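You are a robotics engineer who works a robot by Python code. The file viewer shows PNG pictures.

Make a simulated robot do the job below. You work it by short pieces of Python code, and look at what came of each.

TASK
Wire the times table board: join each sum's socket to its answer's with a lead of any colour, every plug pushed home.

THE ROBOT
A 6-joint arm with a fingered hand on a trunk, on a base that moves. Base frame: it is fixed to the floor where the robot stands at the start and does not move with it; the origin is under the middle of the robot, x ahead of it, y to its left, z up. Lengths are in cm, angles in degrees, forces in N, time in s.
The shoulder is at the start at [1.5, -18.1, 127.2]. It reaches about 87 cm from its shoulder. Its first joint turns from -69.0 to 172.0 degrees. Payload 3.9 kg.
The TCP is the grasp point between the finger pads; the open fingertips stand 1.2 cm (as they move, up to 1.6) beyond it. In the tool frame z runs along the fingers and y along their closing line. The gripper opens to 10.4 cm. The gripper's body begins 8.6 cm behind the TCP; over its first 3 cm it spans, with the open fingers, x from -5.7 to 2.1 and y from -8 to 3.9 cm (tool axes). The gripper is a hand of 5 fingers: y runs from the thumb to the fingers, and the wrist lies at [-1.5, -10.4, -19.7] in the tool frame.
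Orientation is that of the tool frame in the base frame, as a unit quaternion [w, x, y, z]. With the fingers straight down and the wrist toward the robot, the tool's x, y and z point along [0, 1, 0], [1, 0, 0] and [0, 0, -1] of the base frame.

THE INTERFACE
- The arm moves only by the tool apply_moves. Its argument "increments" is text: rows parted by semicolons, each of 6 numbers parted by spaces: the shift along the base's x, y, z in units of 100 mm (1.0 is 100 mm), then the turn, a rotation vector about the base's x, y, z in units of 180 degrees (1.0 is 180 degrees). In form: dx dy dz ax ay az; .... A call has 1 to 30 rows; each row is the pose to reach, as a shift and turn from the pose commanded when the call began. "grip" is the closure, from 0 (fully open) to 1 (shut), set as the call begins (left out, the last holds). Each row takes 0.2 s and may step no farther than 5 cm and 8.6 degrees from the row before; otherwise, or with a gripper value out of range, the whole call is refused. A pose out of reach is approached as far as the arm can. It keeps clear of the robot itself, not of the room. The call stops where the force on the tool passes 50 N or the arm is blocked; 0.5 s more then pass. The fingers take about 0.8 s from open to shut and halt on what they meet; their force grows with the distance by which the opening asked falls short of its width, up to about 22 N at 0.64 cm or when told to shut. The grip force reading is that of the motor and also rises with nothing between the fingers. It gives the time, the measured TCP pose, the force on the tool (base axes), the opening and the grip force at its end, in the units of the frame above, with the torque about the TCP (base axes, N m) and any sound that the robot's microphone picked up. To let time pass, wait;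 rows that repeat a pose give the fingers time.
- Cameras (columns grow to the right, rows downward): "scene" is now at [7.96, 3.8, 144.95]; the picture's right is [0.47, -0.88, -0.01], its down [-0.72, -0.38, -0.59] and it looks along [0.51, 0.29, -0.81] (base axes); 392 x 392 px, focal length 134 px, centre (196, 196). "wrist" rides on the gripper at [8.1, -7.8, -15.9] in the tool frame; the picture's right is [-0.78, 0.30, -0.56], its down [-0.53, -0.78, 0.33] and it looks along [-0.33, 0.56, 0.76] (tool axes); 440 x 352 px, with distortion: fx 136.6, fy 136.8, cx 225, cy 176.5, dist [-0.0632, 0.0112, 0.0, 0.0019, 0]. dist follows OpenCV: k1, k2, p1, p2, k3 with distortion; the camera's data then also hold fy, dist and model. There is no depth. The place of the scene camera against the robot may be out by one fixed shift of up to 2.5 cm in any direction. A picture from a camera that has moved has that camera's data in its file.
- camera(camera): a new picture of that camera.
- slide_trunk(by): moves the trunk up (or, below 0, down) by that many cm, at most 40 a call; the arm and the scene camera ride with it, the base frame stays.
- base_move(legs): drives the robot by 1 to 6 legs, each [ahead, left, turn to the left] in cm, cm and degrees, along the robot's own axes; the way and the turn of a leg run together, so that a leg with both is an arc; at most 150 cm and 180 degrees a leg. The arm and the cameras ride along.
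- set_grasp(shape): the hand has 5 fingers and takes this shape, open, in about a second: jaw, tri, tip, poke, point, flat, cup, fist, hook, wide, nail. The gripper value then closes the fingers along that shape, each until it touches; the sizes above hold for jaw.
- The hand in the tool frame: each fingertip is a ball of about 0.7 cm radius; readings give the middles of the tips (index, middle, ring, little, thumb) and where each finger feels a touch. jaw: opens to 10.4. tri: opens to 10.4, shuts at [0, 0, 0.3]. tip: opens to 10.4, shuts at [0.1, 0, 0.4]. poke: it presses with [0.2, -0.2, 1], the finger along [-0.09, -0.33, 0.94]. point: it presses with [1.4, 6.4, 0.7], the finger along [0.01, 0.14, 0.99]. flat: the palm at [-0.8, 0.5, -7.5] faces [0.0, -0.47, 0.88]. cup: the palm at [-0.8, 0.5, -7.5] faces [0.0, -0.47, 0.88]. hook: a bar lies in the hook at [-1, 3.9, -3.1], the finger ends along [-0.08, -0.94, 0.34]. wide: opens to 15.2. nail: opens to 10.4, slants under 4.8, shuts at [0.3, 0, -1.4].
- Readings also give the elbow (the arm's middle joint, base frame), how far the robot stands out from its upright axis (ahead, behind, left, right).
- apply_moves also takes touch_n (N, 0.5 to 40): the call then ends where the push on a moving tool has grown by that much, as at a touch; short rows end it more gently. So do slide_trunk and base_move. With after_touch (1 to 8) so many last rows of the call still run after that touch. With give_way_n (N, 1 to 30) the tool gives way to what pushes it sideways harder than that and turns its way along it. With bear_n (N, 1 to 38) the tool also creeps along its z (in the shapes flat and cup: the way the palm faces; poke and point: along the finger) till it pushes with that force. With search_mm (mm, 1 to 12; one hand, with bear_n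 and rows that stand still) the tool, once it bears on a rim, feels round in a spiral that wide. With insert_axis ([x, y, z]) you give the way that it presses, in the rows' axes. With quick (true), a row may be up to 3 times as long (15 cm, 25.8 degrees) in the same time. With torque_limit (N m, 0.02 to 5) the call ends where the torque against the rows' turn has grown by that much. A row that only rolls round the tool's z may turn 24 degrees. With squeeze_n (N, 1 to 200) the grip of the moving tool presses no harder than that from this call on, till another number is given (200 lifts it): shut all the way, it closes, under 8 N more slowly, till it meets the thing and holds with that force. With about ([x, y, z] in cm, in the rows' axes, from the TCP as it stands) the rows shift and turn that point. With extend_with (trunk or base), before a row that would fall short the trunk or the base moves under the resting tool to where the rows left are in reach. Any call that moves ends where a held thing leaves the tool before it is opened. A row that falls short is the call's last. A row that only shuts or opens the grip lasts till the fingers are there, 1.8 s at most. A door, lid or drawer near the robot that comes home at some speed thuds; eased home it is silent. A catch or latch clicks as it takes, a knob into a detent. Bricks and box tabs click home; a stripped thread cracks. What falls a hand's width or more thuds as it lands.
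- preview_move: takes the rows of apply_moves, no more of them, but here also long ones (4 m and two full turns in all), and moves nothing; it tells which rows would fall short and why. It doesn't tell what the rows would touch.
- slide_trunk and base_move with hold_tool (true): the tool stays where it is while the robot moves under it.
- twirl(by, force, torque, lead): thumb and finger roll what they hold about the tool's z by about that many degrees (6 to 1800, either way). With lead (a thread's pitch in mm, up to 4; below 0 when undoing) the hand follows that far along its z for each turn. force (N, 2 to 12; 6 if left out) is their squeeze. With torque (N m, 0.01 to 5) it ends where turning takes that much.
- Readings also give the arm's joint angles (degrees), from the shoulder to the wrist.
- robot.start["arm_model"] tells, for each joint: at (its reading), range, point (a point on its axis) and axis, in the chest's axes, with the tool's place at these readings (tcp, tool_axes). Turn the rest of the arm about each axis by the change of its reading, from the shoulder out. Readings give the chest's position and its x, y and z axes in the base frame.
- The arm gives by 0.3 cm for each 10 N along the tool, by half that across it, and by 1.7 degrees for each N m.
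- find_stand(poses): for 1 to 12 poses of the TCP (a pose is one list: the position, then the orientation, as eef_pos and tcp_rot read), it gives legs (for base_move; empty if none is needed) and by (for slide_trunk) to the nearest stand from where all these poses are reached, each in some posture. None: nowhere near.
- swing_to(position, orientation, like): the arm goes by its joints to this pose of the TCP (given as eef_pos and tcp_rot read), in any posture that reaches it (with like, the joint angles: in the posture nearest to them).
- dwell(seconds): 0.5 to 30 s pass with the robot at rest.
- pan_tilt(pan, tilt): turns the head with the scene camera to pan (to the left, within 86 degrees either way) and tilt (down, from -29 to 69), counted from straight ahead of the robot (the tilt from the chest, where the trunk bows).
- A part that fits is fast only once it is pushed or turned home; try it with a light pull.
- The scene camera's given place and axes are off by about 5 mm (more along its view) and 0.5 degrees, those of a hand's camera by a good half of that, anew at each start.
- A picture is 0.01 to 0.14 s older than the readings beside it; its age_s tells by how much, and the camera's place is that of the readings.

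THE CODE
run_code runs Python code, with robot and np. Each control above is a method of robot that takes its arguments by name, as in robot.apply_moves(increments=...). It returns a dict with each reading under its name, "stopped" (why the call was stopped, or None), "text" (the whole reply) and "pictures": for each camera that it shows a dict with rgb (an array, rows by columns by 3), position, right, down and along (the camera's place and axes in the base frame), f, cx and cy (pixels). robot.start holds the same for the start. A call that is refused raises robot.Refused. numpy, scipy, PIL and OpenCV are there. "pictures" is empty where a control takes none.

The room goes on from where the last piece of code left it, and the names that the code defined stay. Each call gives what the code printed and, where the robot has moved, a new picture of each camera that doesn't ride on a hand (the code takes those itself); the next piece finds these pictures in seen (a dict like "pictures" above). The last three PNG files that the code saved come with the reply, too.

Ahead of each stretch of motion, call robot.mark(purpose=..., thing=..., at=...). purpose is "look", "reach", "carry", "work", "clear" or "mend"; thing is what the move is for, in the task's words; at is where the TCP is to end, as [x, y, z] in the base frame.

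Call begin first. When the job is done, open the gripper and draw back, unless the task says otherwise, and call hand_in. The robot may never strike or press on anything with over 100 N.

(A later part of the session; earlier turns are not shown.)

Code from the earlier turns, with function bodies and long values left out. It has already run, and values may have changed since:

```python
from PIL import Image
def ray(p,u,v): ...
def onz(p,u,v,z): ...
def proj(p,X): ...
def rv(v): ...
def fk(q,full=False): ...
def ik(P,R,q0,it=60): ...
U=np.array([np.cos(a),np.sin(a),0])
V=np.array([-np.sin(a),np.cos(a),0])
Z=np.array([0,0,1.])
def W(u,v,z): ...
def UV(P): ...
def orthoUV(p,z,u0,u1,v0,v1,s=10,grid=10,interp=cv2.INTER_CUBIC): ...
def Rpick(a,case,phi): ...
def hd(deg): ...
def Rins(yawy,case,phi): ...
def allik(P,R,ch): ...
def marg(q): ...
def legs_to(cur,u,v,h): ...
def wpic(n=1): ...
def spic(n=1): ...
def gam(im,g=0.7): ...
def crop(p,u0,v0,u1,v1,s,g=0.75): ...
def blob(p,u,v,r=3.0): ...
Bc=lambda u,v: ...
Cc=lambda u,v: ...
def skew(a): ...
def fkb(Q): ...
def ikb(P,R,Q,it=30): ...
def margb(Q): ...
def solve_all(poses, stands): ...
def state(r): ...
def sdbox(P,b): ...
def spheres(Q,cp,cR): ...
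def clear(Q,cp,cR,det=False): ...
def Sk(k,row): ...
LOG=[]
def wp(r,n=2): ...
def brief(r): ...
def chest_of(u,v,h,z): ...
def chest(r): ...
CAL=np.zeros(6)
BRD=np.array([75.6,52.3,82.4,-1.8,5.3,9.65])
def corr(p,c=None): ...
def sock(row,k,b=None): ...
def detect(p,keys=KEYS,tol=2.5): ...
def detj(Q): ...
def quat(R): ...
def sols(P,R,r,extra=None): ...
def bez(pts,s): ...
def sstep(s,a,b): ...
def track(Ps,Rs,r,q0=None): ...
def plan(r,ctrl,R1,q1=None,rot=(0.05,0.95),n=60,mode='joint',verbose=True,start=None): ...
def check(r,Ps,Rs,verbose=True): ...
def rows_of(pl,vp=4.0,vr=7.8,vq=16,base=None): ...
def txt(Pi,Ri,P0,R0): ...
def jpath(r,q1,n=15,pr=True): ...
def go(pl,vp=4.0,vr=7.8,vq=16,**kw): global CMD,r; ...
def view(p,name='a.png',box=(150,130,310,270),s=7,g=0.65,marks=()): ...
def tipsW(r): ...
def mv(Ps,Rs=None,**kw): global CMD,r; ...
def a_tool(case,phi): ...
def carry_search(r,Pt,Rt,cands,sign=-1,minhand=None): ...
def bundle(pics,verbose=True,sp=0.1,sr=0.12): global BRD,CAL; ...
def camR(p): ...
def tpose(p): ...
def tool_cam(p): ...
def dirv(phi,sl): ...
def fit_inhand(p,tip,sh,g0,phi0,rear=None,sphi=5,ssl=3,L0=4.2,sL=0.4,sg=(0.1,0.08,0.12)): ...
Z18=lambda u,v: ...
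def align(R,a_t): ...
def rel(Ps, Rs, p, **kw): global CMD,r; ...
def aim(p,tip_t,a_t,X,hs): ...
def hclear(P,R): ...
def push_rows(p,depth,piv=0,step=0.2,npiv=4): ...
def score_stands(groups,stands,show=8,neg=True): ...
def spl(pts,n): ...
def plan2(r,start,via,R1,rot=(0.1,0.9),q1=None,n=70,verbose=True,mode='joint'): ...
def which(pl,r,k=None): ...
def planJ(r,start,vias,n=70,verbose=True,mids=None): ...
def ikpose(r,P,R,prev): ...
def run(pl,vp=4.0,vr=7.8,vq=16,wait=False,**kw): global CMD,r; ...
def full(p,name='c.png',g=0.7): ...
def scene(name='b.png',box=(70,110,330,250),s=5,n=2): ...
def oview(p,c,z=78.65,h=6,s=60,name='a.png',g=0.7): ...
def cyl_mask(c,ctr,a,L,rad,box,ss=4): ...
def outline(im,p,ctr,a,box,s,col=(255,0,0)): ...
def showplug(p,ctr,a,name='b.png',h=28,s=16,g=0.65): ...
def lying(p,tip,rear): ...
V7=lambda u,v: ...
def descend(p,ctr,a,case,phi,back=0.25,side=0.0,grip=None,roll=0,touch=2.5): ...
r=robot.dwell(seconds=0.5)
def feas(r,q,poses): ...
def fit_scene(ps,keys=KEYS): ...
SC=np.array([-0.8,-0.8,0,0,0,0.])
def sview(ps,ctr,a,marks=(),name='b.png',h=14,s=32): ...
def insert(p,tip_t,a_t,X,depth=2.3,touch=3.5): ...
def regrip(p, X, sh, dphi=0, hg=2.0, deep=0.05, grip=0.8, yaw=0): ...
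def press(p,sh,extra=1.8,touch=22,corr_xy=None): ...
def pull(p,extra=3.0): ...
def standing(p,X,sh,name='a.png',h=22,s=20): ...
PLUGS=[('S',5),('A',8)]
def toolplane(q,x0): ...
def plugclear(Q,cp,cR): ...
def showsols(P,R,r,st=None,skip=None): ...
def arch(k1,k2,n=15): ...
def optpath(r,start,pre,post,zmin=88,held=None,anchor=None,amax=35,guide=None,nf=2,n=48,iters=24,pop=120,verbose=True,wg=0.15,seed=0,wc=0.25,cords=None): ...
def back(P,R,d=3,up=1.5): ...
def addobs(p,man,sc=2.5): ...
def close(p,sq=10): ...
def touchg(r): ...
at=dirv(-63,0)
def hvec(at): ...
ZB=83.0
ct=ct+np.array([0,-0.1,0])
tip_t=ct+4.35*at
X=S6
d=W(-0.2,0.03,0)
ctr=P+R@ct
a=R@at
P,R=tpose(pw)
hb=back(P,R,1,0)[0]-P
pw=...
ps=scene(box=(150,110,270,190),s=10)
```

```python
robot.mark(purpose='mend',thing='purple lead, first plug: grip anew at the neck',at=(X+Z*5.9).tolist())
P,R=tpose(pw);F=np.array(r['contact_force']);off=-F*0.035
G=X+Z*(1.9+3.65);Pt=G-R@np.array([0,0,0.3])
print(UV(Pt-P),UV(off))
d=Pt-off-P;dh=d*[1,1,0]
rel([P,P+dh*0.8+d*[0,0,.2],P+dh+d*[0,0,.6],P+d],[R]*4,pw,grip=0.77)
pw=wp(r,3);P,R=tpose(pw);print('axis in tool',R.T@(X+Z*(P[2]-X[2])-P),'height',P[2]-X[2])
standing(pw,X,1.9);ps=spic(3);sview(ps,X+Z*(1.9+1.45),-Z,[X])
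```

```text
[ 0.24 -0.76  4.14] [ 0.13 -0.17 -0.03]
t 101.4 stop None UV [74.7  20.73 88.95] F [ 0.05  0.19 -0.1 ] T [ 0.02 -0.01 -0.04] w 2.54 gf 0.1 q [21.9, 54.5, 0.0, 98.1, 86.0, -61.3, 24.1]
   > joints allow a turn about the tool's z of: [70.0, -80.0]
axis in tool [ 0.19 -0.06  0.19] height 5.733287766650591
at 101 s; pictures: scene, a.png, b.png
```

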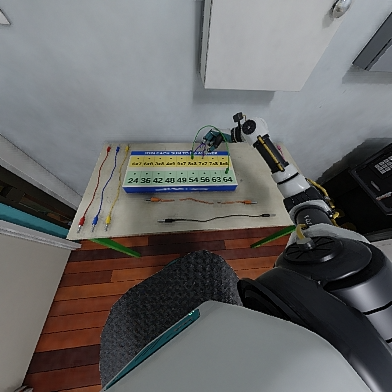

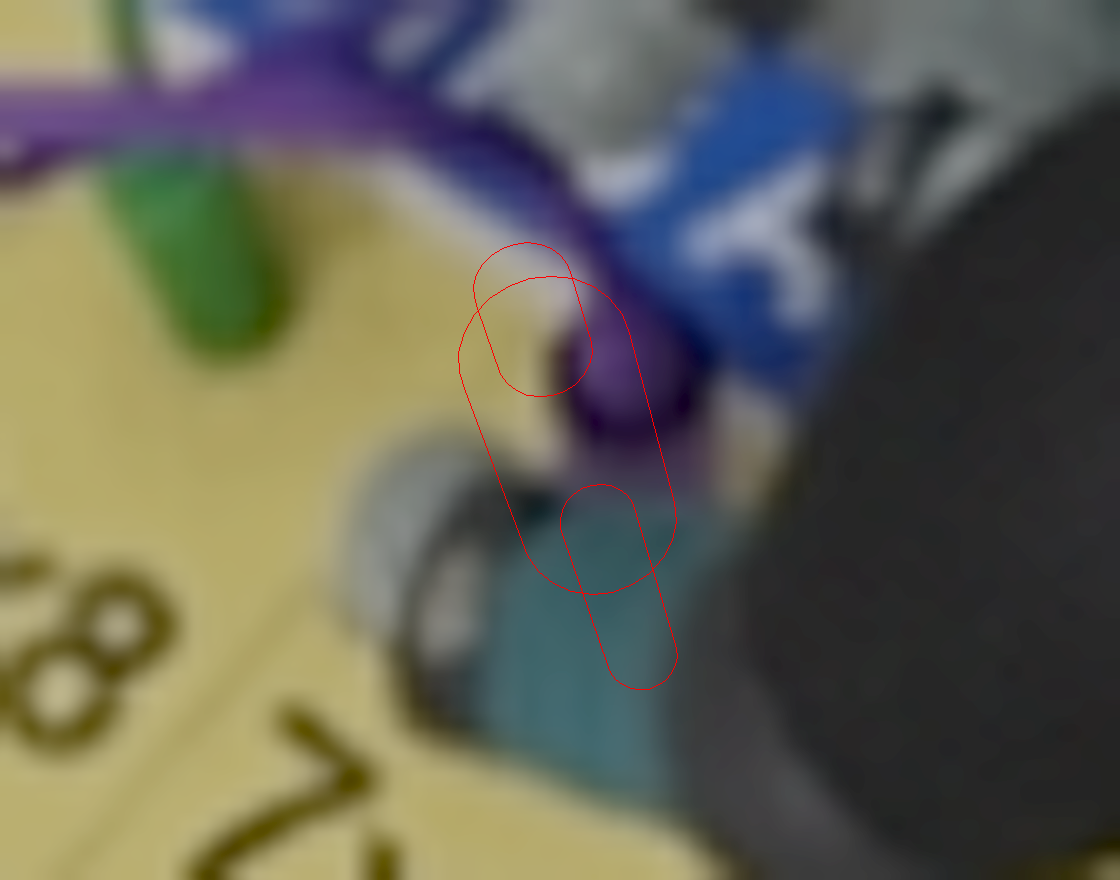

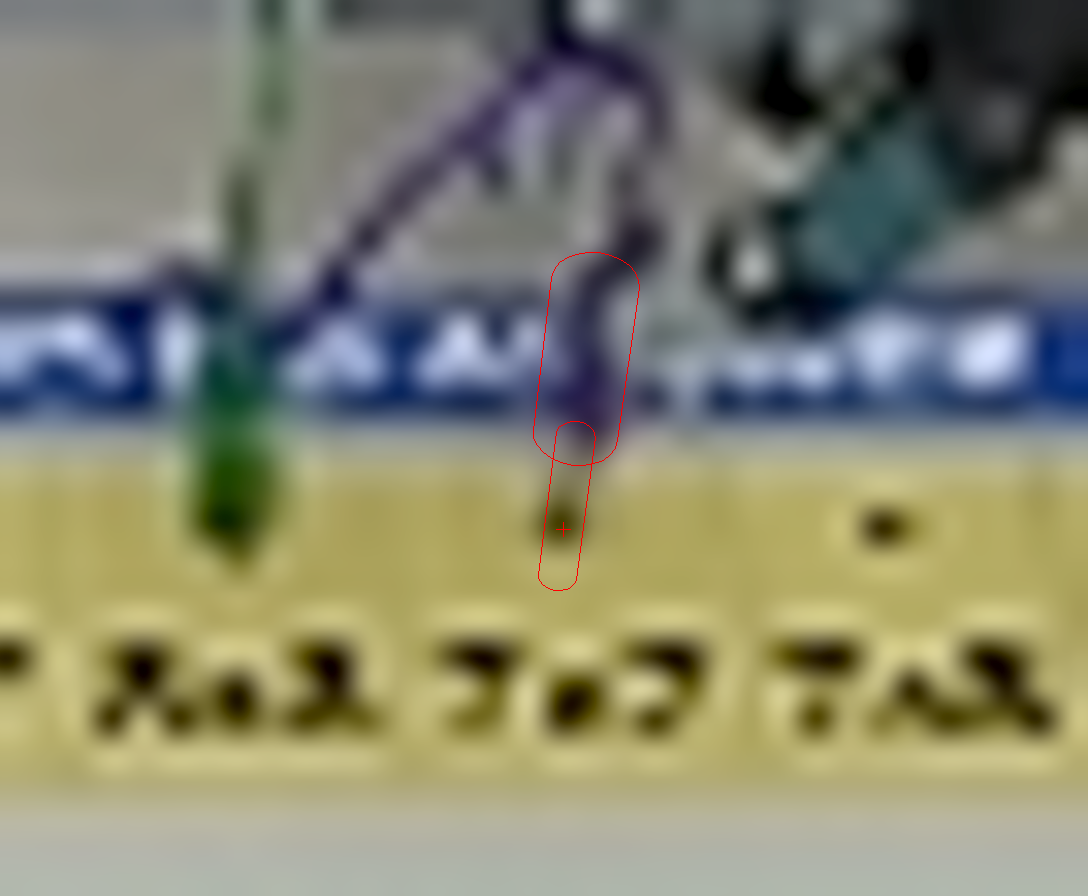

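```python
_,box=showplug(pw,X+Z*3.35,-Z,name=None,h=22,s=20)
uv=box[:2]+(np.array([632,365])+.5)/20-.5
o,d=ray(corr(pw),*uv)
for h in (4.2,4.5,4.8,5.1):
    T=o+d*(X[2]+h-o[2])/d[2];print(h,UV(T-X),'tool',R.T@(T-P),'scene px',(proj(corr(ps,SC),T)[0]-proj(corr(ps,SC),X)[0])*32+[562,528])
T=o+d*(X[2]+4.7-o[2])/d[2];a=(X-Z*0.5-T);a/=np.linalg.norm(a)
showplug(pw,T+a*1.45,a,name='a.png',h=22,s=20);sview(ps,T+a*1.45,a,[X])
```

```text
4.2 [ 0.5  -0.35  4.2 ] tool [-1.26  0.26  0.92] scene px [609.59 290.37]
4.5 [ 0.39 -0.48  4.5 ] tool [-1.1   0.12  0.65] scene px [621.19 278.79]
4.8 [ 0.29 -0.61  4.8 ] tool [-0.95 -0.02  0.37] scene px [632.89 267.1 ]
5.1 [ 0.19 -0.74  5.1 ] tool [-0.79 -0.16  0.1 ] scene px [644.71 255.3 ]
at 101 s; pictures: a.png, b.png
```

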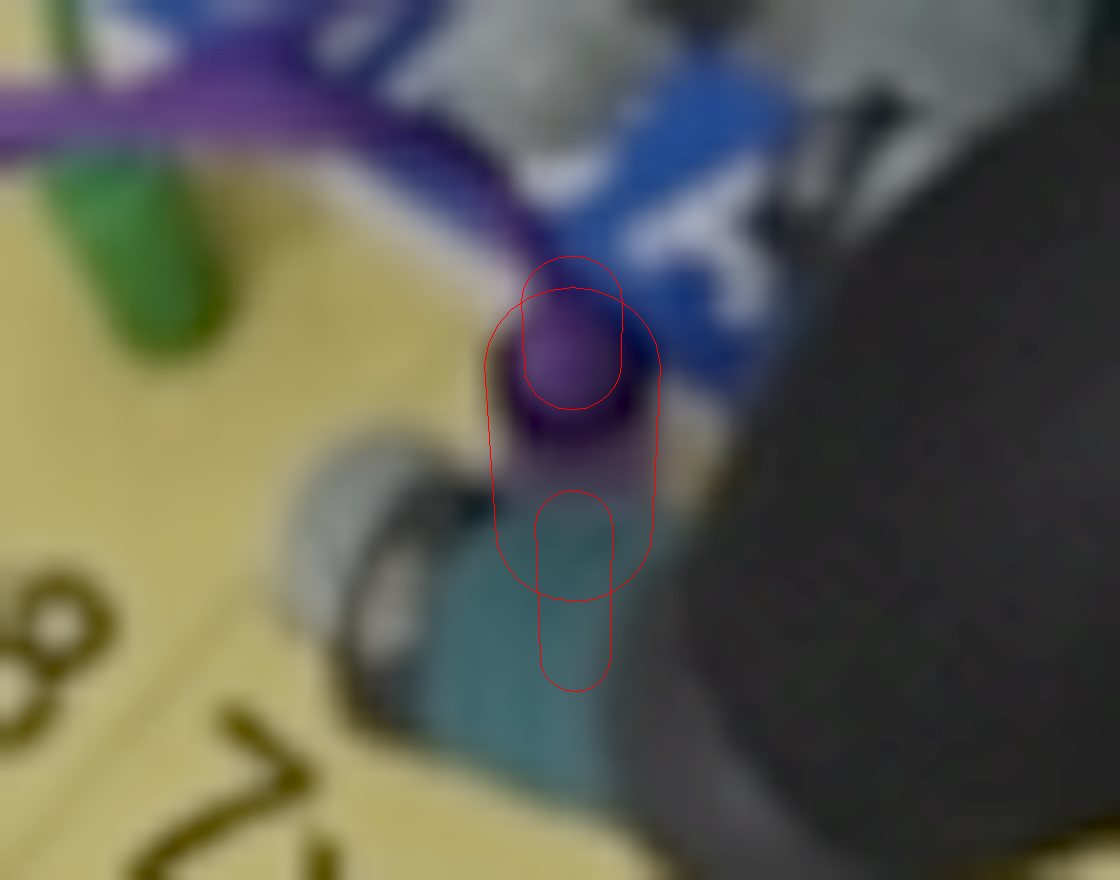

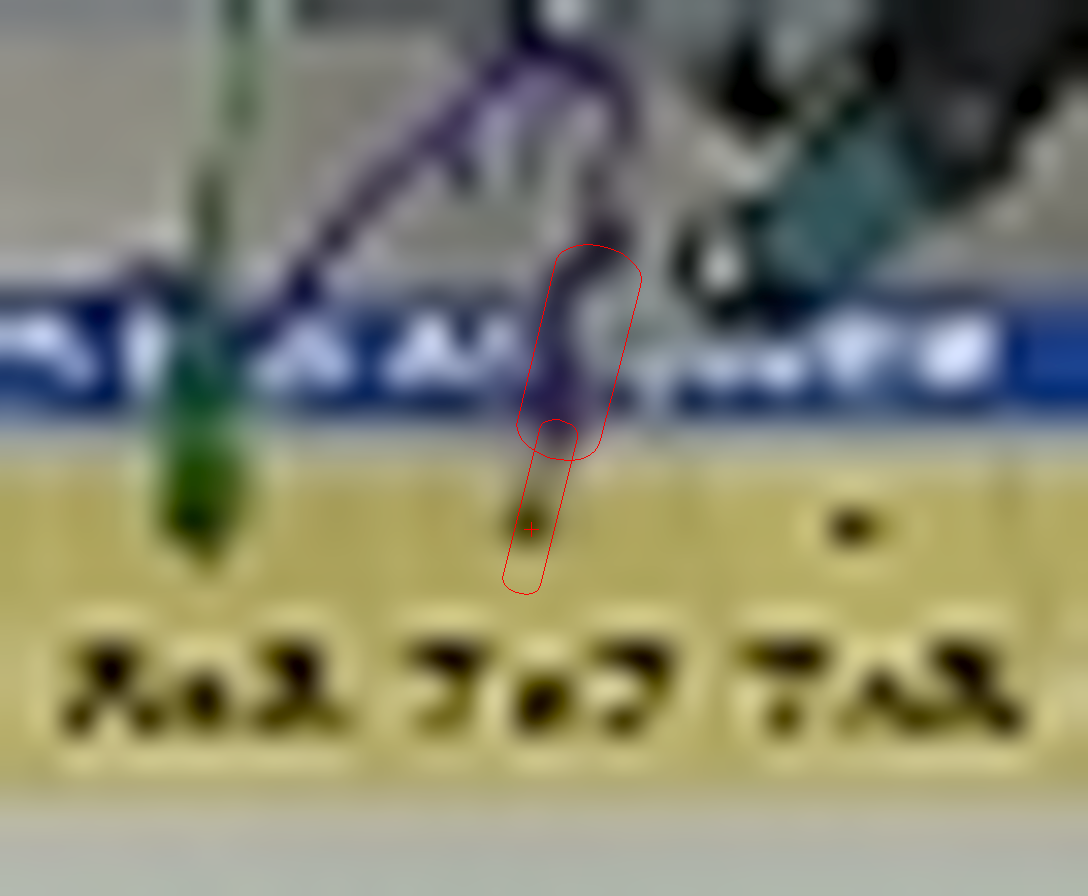

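```python
bt=np.array([0,0,0.35])
P1=X+W(0.37,-0.64,5.35)-R@bt
rel([P1],[R],pw);pw=wp(r,1)
pw=close(pw,sq=10);P,R=tpose(pw);print('balls',UV(P+R@bt-X))
showplug(pw,T+a*1.45,a,name='a.png',h=22,s=20)
```

```text
t 102.0 stop None UV [74.96 20.15 88.71] F [ 0.39 -0.1   0.3 ] T [ 0.01 -0.    0.02] w 2.54 gf 0.1 q [22.2, 54.9, 0.0, 96.7, 87.2, -61.5, 22.7]
   > joints allow a turn about the tool's z of: [70.0, -70.0]
t 103.8 stop None UV [74.98 20.17 88.72] F [1.42 1.07 2.2 ] T [ 0.02 -0.01 -0.01] w 0.01 gf 10.3 q [22.3, 54.9, 0.0, 96.6, 87.2, -61.5, 22.7]
   > mean force: [-0.18, 0.58, 0.71]
   > touch: [[0.04, 0.09, 0.45], -, -, -, [-0.02, -0.59, 0.38]]
   > joints allow a turn about the tool's z of: [70.0, -70.0]
[[0.22, 0.48, 0.33], [-0.89, -0.38, -5.32], [-2.52, -0.69, -6.07], [-3.59, -0.69, -6.69], [0.08, -1.17, 0.33]]
balls [ 0.32 -0.54  5.36]
at 104 s; pictures: scene, a.png
```

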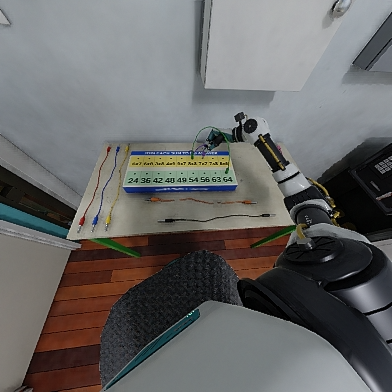

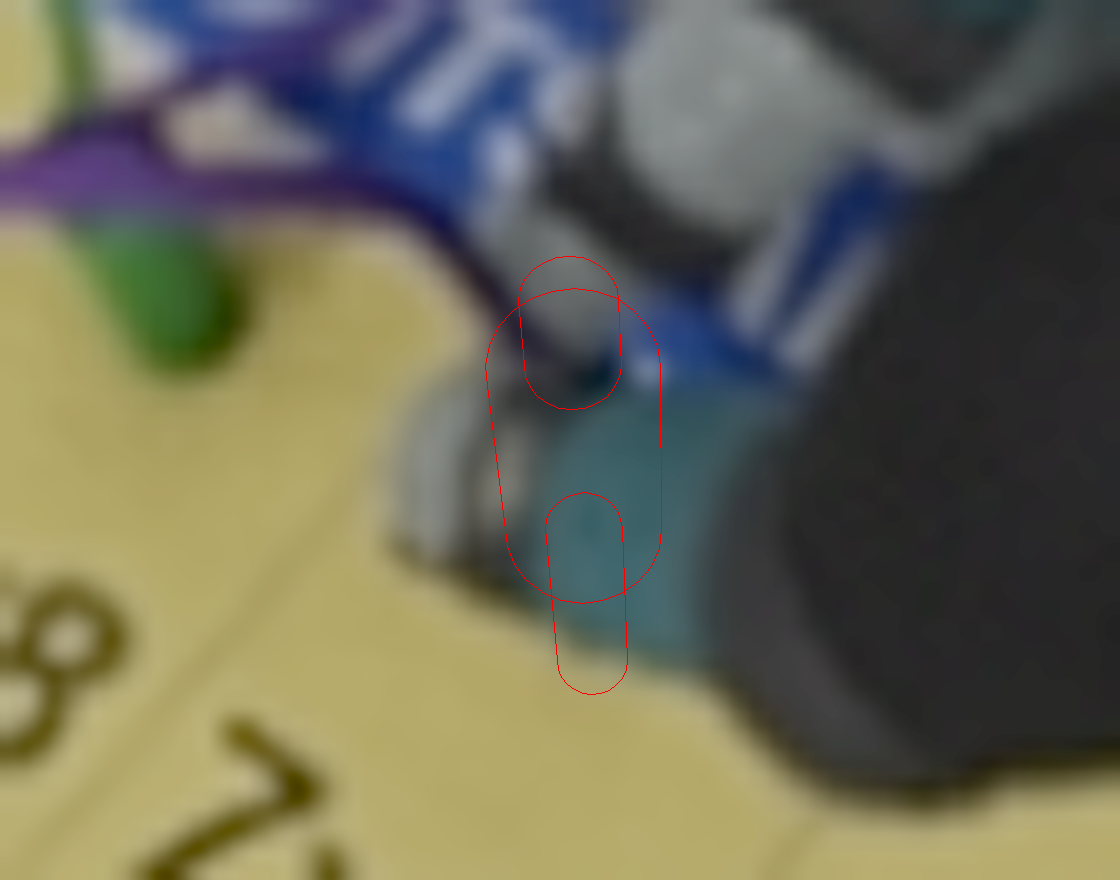

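```python
g=touchg(r);P,R=tpose(pw);G=P+R@g;d=(X-G)*[1,1,0];print(UV(d))
robot.mark(purpose='work',thing='purple lead, first plug: push home',at=(X+Z*3.7).tolist())
Ps=[P+d*s for s in (0.4,0.8,1)]+[P+d-Z*h for h in np.arange(0.25,3.3,0.25)]
rel(Ps,[R]*len(Ps),pw,touch_n=19)
pw=wp(r,2);P,R=tpose(pw);print('grip point',UV(P+R@g-X),r['fingertips'])
standing(pw,X,0);ps=spic(3);sview(ps,X+Z*1.45,-Z,[X])
```

```text
[-0.06  0.58 -0.  ]
t 107.6 stop None UV [75.07 20.76 86.38] F [ 3.04  0.53 17.7 ] T [0.02 0.1  0.04] w 0.01 gf 9.7 q [21.8, 51.6, 0.0, 94.7, 85.2, -60.8, 20.1]
   > touch: [[0.13, -0.08, 0.41], -, -, -, [0.14, -0.75, 0.49]]
   > joints allow a turn about the tool's z of: [70.0, -70.0]
   > heard: snap
grip point [ 0.19 -0.08  3.14] [[0.19, 0.32, 0.37], [-0.91, -0.15, -5.86], [-2.51, -0.38, -6.61], [-3.68, -0.64, -6.97], [0.22, -1.26, 0.52]]
at 108 s; pictures: scene, a.png, b.png
```

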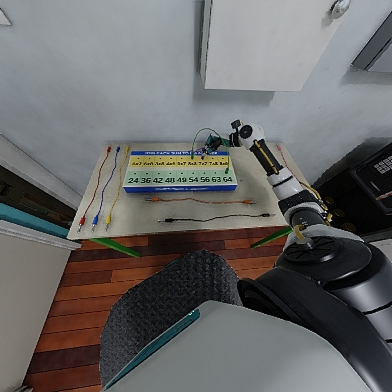

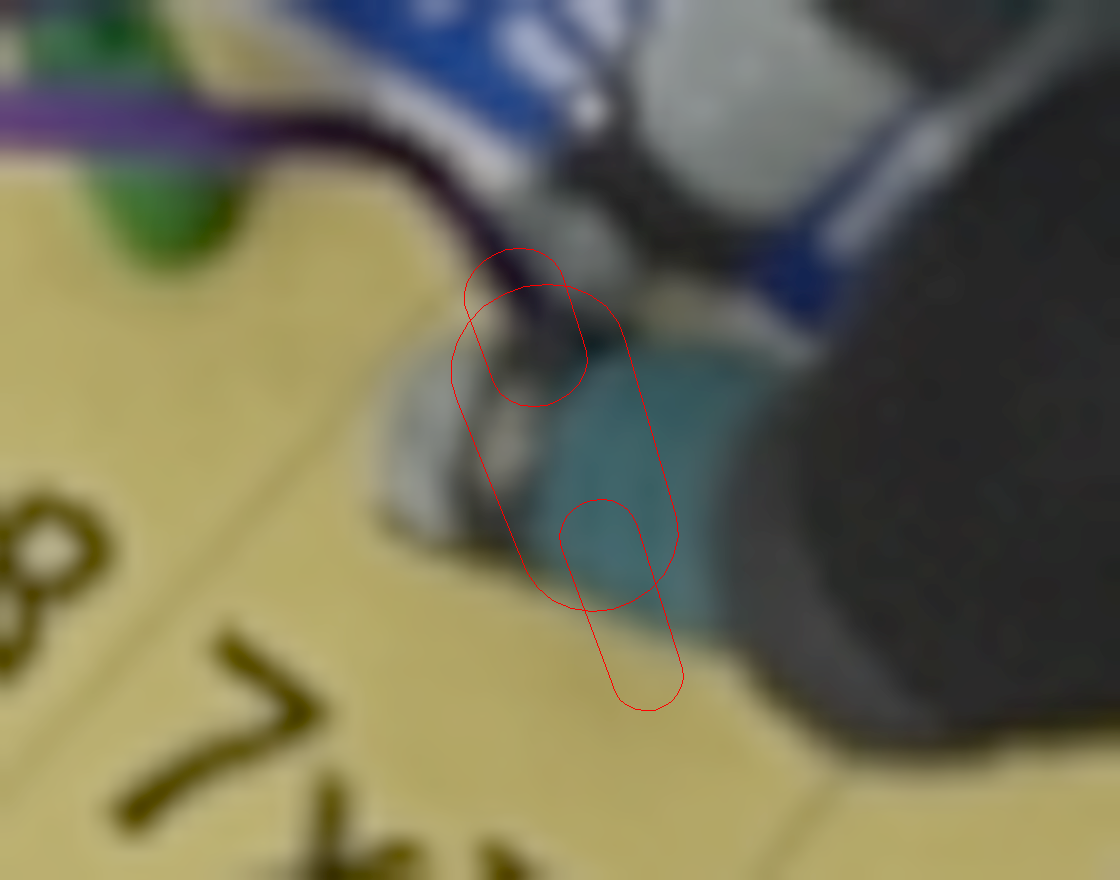

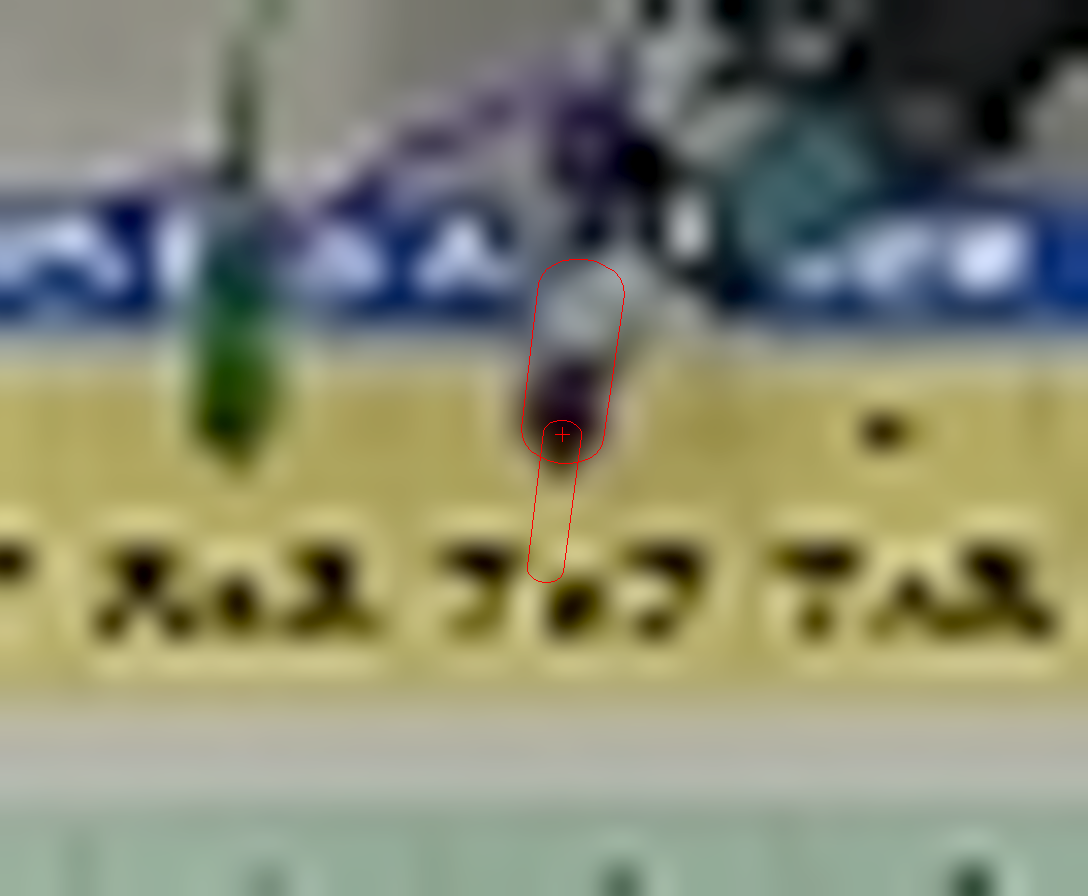

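```python
def pull(p,extra=3.0):
    P,R=tpose(p);Fz=r['contact_force'][2];tot=(max(Fz,0)+extra)*0.07
    rel([P+Z*tot*s for s in (0.4,0.8,1)],[R]*3,p)
    q=wp(r,3);print('TCP',UV(tpose(q)[0]));return q
pw=pull(pw);PLUGS.append(('S',6))
view(pw,box=(150,120,260,210),s=11,g=0.6)
Image.fromarray(gam(orthoUV(corr(pw),78.65,78,95,20,55,s=30,grid=2),0.6)).save('c.png')
ps=scene(box=(150,110,270,190),s=10)
```

```text
t 108.6 stop None UV [74.98 20.66 86.63] F [1.97 3.1  0.  ] T [-0.01  0.01 -0.04] w 0.01 gf 10.0 q [21.4, 52.5, 0.0, 96.0, 85.1, -61.1, 21.6]
   > touch: [[0.17, -0.11, 0.22], -, -, -, [-0.07, -0.73, 0.37]]
   > joints allow a turn about the tool's z of: [70.0, -70.0]
TCP [74.93 20.85 86.62]
at 109 s; pictures: scene, a.png, c.png, b.png
```

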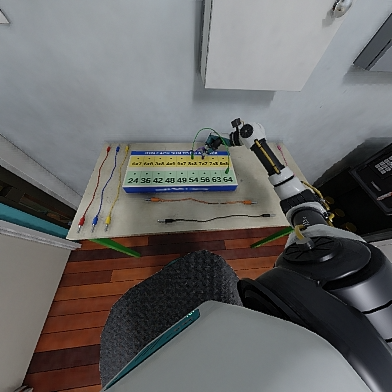

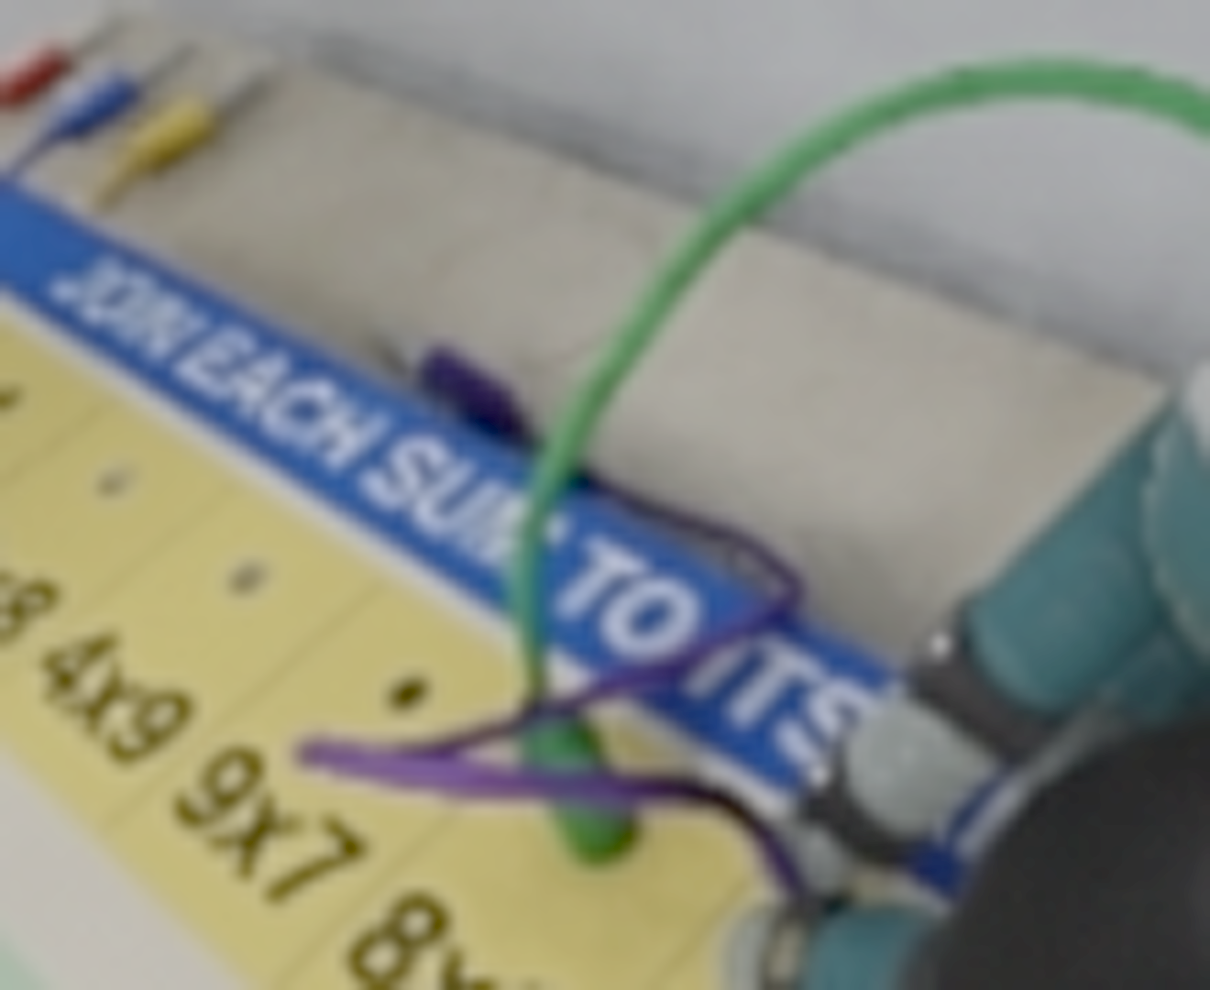

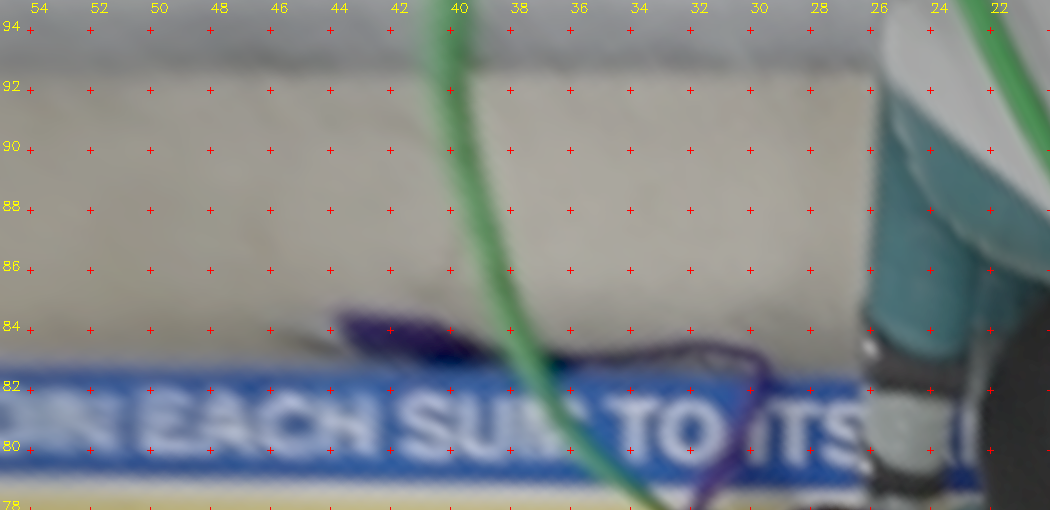

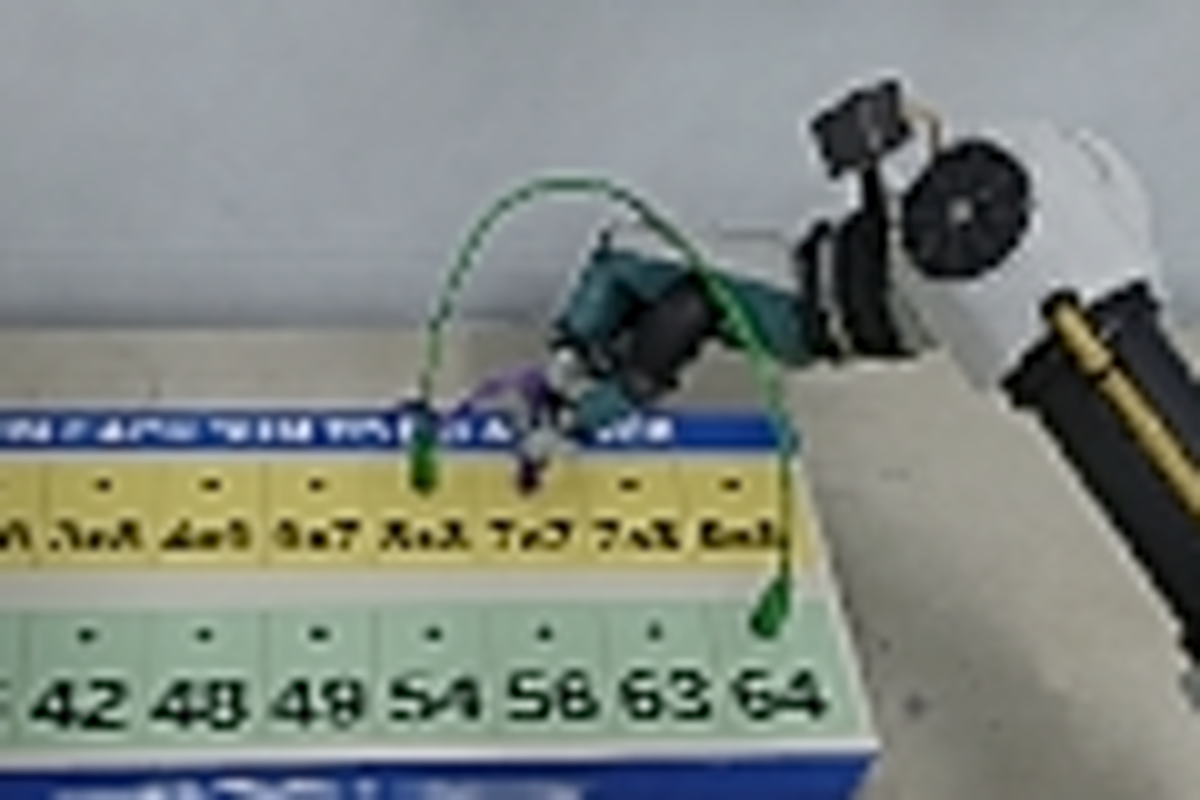

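```python
P,R=tpose(pw);rel([P+Z*0.25,P+Z*0.45],[R]*2,pw);pw=wp(r,1)
def pull(p,extra=3.0):
    P,R=tpose(p);Fz=r['contact_force'][2];tot=max(Fz,0)*0.082+extra*0.13
    rel([P+Z*tot*s for s in (0.4,0.8,1)],[R]*3,p)
    q=wp(r,2);print('TCP',UV(tpose(q)[0]));return q
def membrane(c):
    out=[c]
    for s in (0.33,0.66): 
        d=c[::2].copy();d[:,2]=ZB+2+(d[:,2]-ZB-2)*s;out.append(d)
    return np.vstack(out)
CORDS=[membrane(arch(('S',5),('A',8)))]
def start_of(p):
    P,R=tpose(p);return P,R
P,R=tpose(pw)
Rt=rv(hd(88)*np.radians(6))@Rpick(hd(88),'A',65);print(UV(Rt[:,2]))
showsols(W(85.1,41.5,79.3),Rt,r)
Pt=W(84.8,41.5,84.5)
pl=optpath(r,(P,R),[back(P,R,5,1.5),back(P,R,11,5)],[(W(82,44,91),Rt),(Pt,Rt)],nf=3,iters=35,pop=140,wc=0.6)
```

```text
t 109.4 stop None UV [74.95 20.82 86.91] F [ 0.26  3.66 -2.1 ] T [0. 0. 0.] w 0.01 gf 9.8 q [21.4, 52.7, 0.0, 96.4, 85.1, -61.2, 22.1]
   > touch: [[0.07, -0.04, 0.2], -, -, -, [-0.16, -0.66, 0.46]]
   > joints allow a turn about the tool's z of: [70.0, -70.0]
[-0.08  0.43 -0.9 ]
    [ 54   2  57   6 -66  35] marg 25 det -27.4 hand 1.2 arm 5.6 plug 6.4 ('S', 5) part 11
ok True cost 39.7 marg 20 det -32.1..-10.7 hand 2.5 arm 2.3 rows 17 end [ 56.   2.  64.   5. -74.  36.]
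    hand board 2.5 step 0 part 6
    hand cab 3.4 step 56 part 11
    arm cab 2.3 step 19 part 1
    (75 21 86.9) (76 17 88.2) (78 12 90.6) (79 11 91.7) (80 14 89.9) (80 16 89.8) (81 20 90.7) (81 25 93.2) (81 30 93.8) (80 36 94.0) (81 41 93.8) (82 44 91.7) (83 44 87.8)
    plugs [ 0.   3.4  9.2  9.6  6.   4.2  4.7  6.2  9.5 13.1 14.7 12.7] 
    cords [ 2.3  4.9  8.8  9.5  6.7  3.2  2.3  2.2  5.2  8.9 10.3  8.3]
at 109 s; pictures: scene
```

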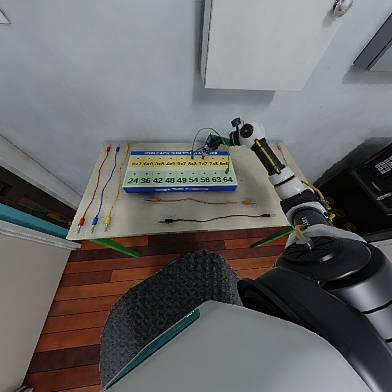

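```python
def freecord(k,end,n=12,h=11):
    A=UV(sock(*k))+[0,0,3.9];B=np.array(end,float)
    return bez([A,A+[0,0,h*1.6],(A*0.35+B*0.65)*[1,1,0]+[0,0,A[2]+h*0.6],B],np.linspace(0.05,1,n))
cords=CORDS+[membrane(freecord(('S',6),[83,33,79]))]
best=None
for gd,sd in (([(72,8,100),(72,25,105)],0),([(76,12,96),(74,25,102)],1)):
    p_=optpath(r,(P,R),[back(P,R,5,1.5),back(P,R,10,3)],[(W(81,45,92),Rt),(Pt,Rt)],nf=3,iters=35,pop=140,wc=0.8,cords=cords,guide=gd,wg=0.05,seed=sd)
    if p_['ok'] and (best is None or p_['cost']<best['cost']): best=p_
pl=best
```

```text
ok True cost 42.0 marg 19 det -32.3..-7.1 hand 2.5 arm 3.6 rows 22 end [ 56.   2.  63.   5. -74.  36.]
    hand board 2.5 step 0 part 6
    hand cab 3.2 step 50 part 1
    arm cab 3.6 step 18 part 1
    (75 21 86.9) (76 17 88.3) (78 13 89.4) (78 11 89.6) (78 11 89.6) (78 12 93.0) (76 14 96.5) (77 21 98.8) (77 30 98.1) (78 37 97.3) (80 42 95.4) (81 45 91.8) (83 44 87.6)
    plugs [ 0.   3.4  8.3  9.4  8.6  9.6 10.   9.8 11.7 13.9 15.3 13.1] 
    cords [ 0.7  4.   8.3  9.1  6.4  5.4  2.6  2.   4.8  8.3 10.3  8.3]
ok True cost 37.3 marg 19 det -32.3..-9.3 hand 2.5 arm 3.6 rows 20 end [ 56.   2.  63.   5. -74.  36.]
    hand board 2.5 step 0 part 6
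    hand cab 3.2 step 50 part 10
    arm cab 3.6 step 18 part 1
    (75 21 86.9) (76 17 88.3) (78 12 89.4) (79 13 91.4) (80 19 96.7) (77 24 99.5) (76 30 99.9) (77 34 99.9) (77 37 98.4) (78 40 97.7) (80 43 95.5) (81 45 91.8) (83 44 87.7)
    plugs [ 0.   3.4  8.5  7.8  9.8 10.9 11.6  9.9 14.4 15.8 15.3 13. ] 
    cords [ 0.7  4.   8.5  7.2  2.4  1.9  2.6  5.   8.9 10.6 10.3  8.1]
at 109 s; pictures: none, as the robot has not moved
```

```python
Pi,Ri=rows_of(pl);t_=robot.preview_move(increments=txt(Pi,Ri,P,R))['text'];print(t_[:60])
if t_.startswith('every row'):
    robot.mark(purpose='reach',thing='purple lead, second plug',at=W(85,41.5,79.3).tolist())
    run(pl,wait=True,grip=0.76)
    pw=wp(r,3);view(pw);full(pw);ps=scene()
```

```text
every row is in reach
fingertips at the last pose, as now be
t 115.3 stop None UV [84.79 41.46 84.81] F [-0.23 -0.46  0.4 ] T [0.01 0.04 0.01] w 2.5 gf 0.1 q [56.0, 1.5, 0.0, 64.0, 5.1, -74.7, 36.0]
   > joints allow a turn about the tool's z of: [50.0, -70.0]
rows 21 err [-0.01 -0.04  0.31] [-0.02 -0.15  0.12]
at 115 s; pictures: scene, a.png, c.png, b.png
```

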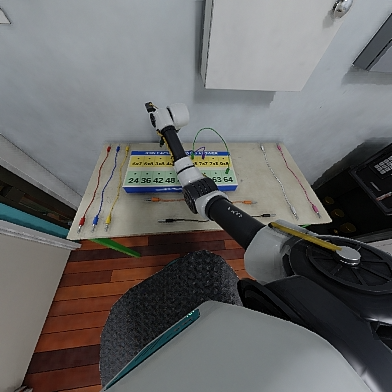

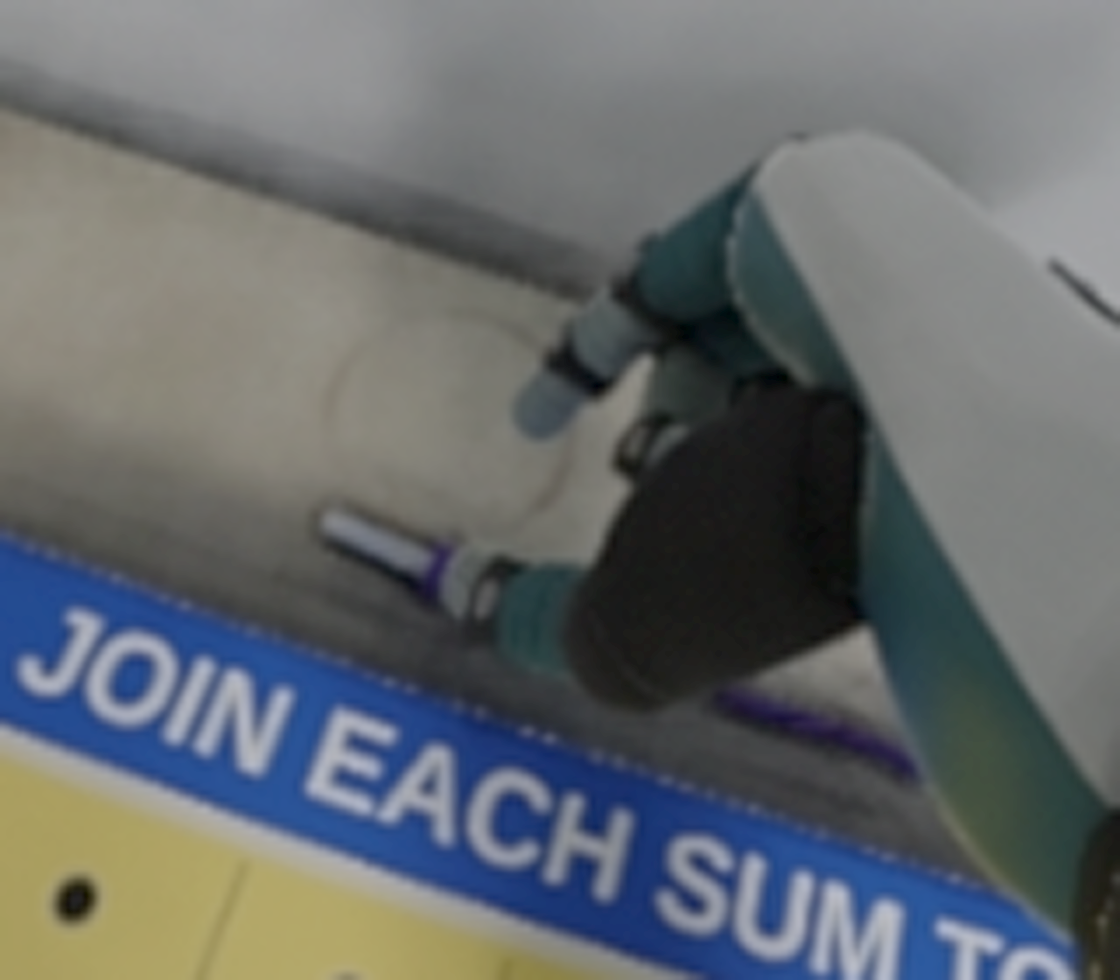

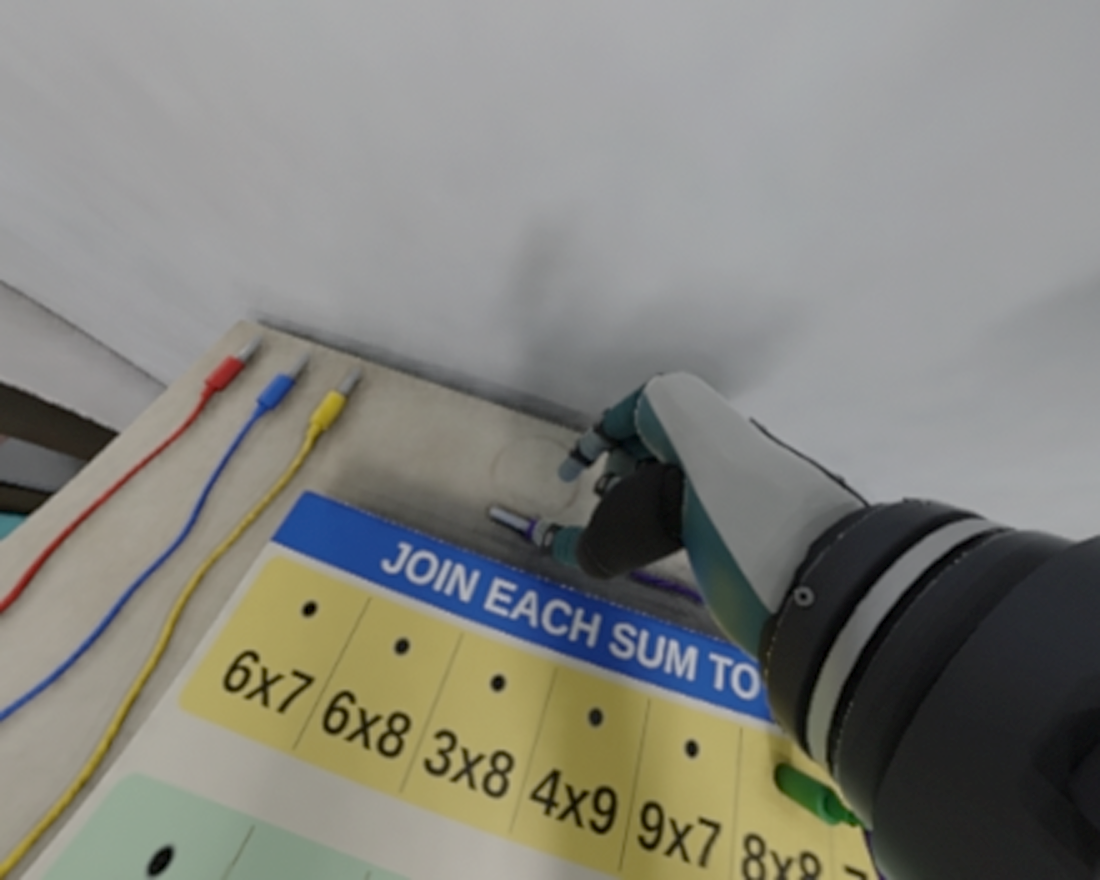

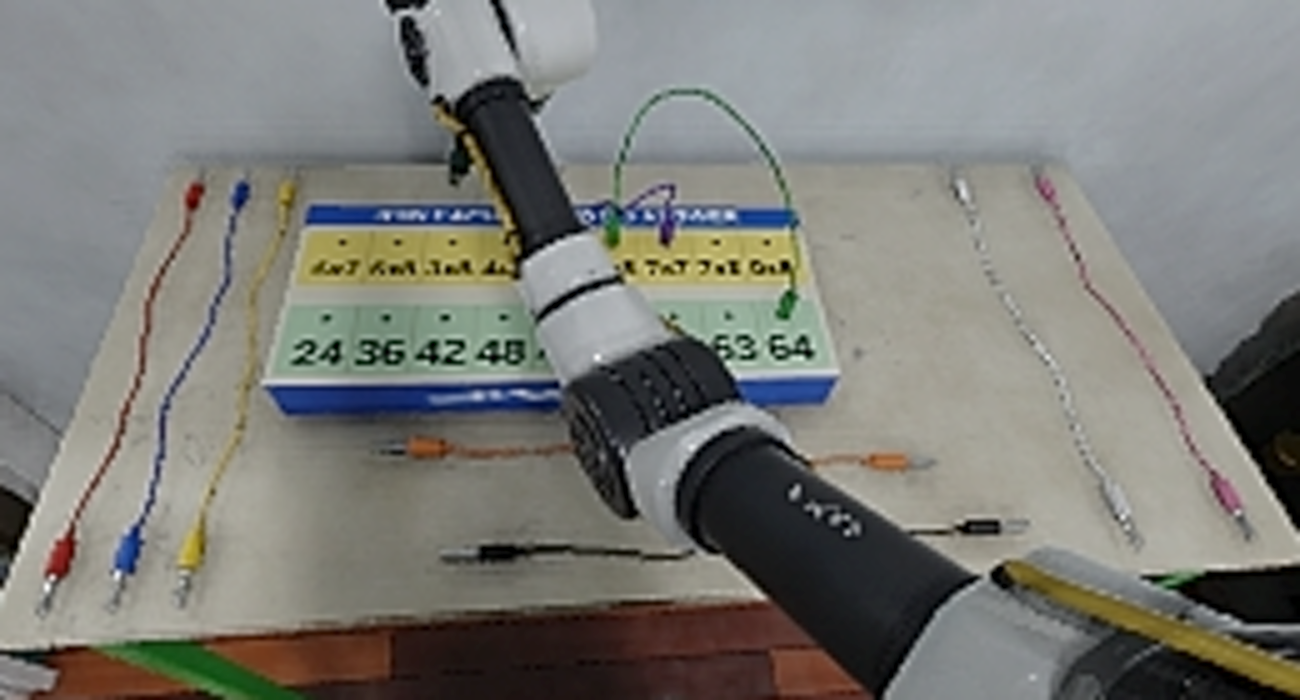

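```python
pw['obs']=detect(pw,tol=2.5);print(pw['obs'].keys());bundle(LOG,verbose=False);print(CAL,BRD)
def lying2(p,tip,sh,ztip=78.6):
    c=corr(p);A=onz(c,*tip,ztip);B=onz(c,*sh,78.65);a=(A-B)*[1,1,0];L=np.linalg.norm(a);a/=L
    ctr=(A-a*4.35+B-a*1.45)/2;ctr[2]=78.65;print('pin %.2f'%L,'ctr',UV(ctr),'dir %.1f'%np.degrees(np.arctan2(a@V,a@U)));return ctr,a
ctr,a=lying2(pw,V7(318,520),V7(434,569))
print('edge',UV(onz(corr(pw),*V7(400,688),ZB)),UV(onz(corr(pw),*V7(800,838),ZB)))
showplug(pw,ctr,a,name='b.png');oview(pw,(85,43))
```

```text
dict_keys([('S', 0), ('S', 1), ('S', 2), ('S', 3), ('S', 4)])
[-0.16  0.28 -0.34 -0.24 -0.01 -0.39] [75.28 52.2  83.   -1.37  5.2   9.51]
pin 3.27 ctr [83.8  41.53 78.65] dir 86.2
edge [80.43 42.59 83.  ] [80.14 33.97 83.  ]
at 115 s; pictures: b.png, a.png
```

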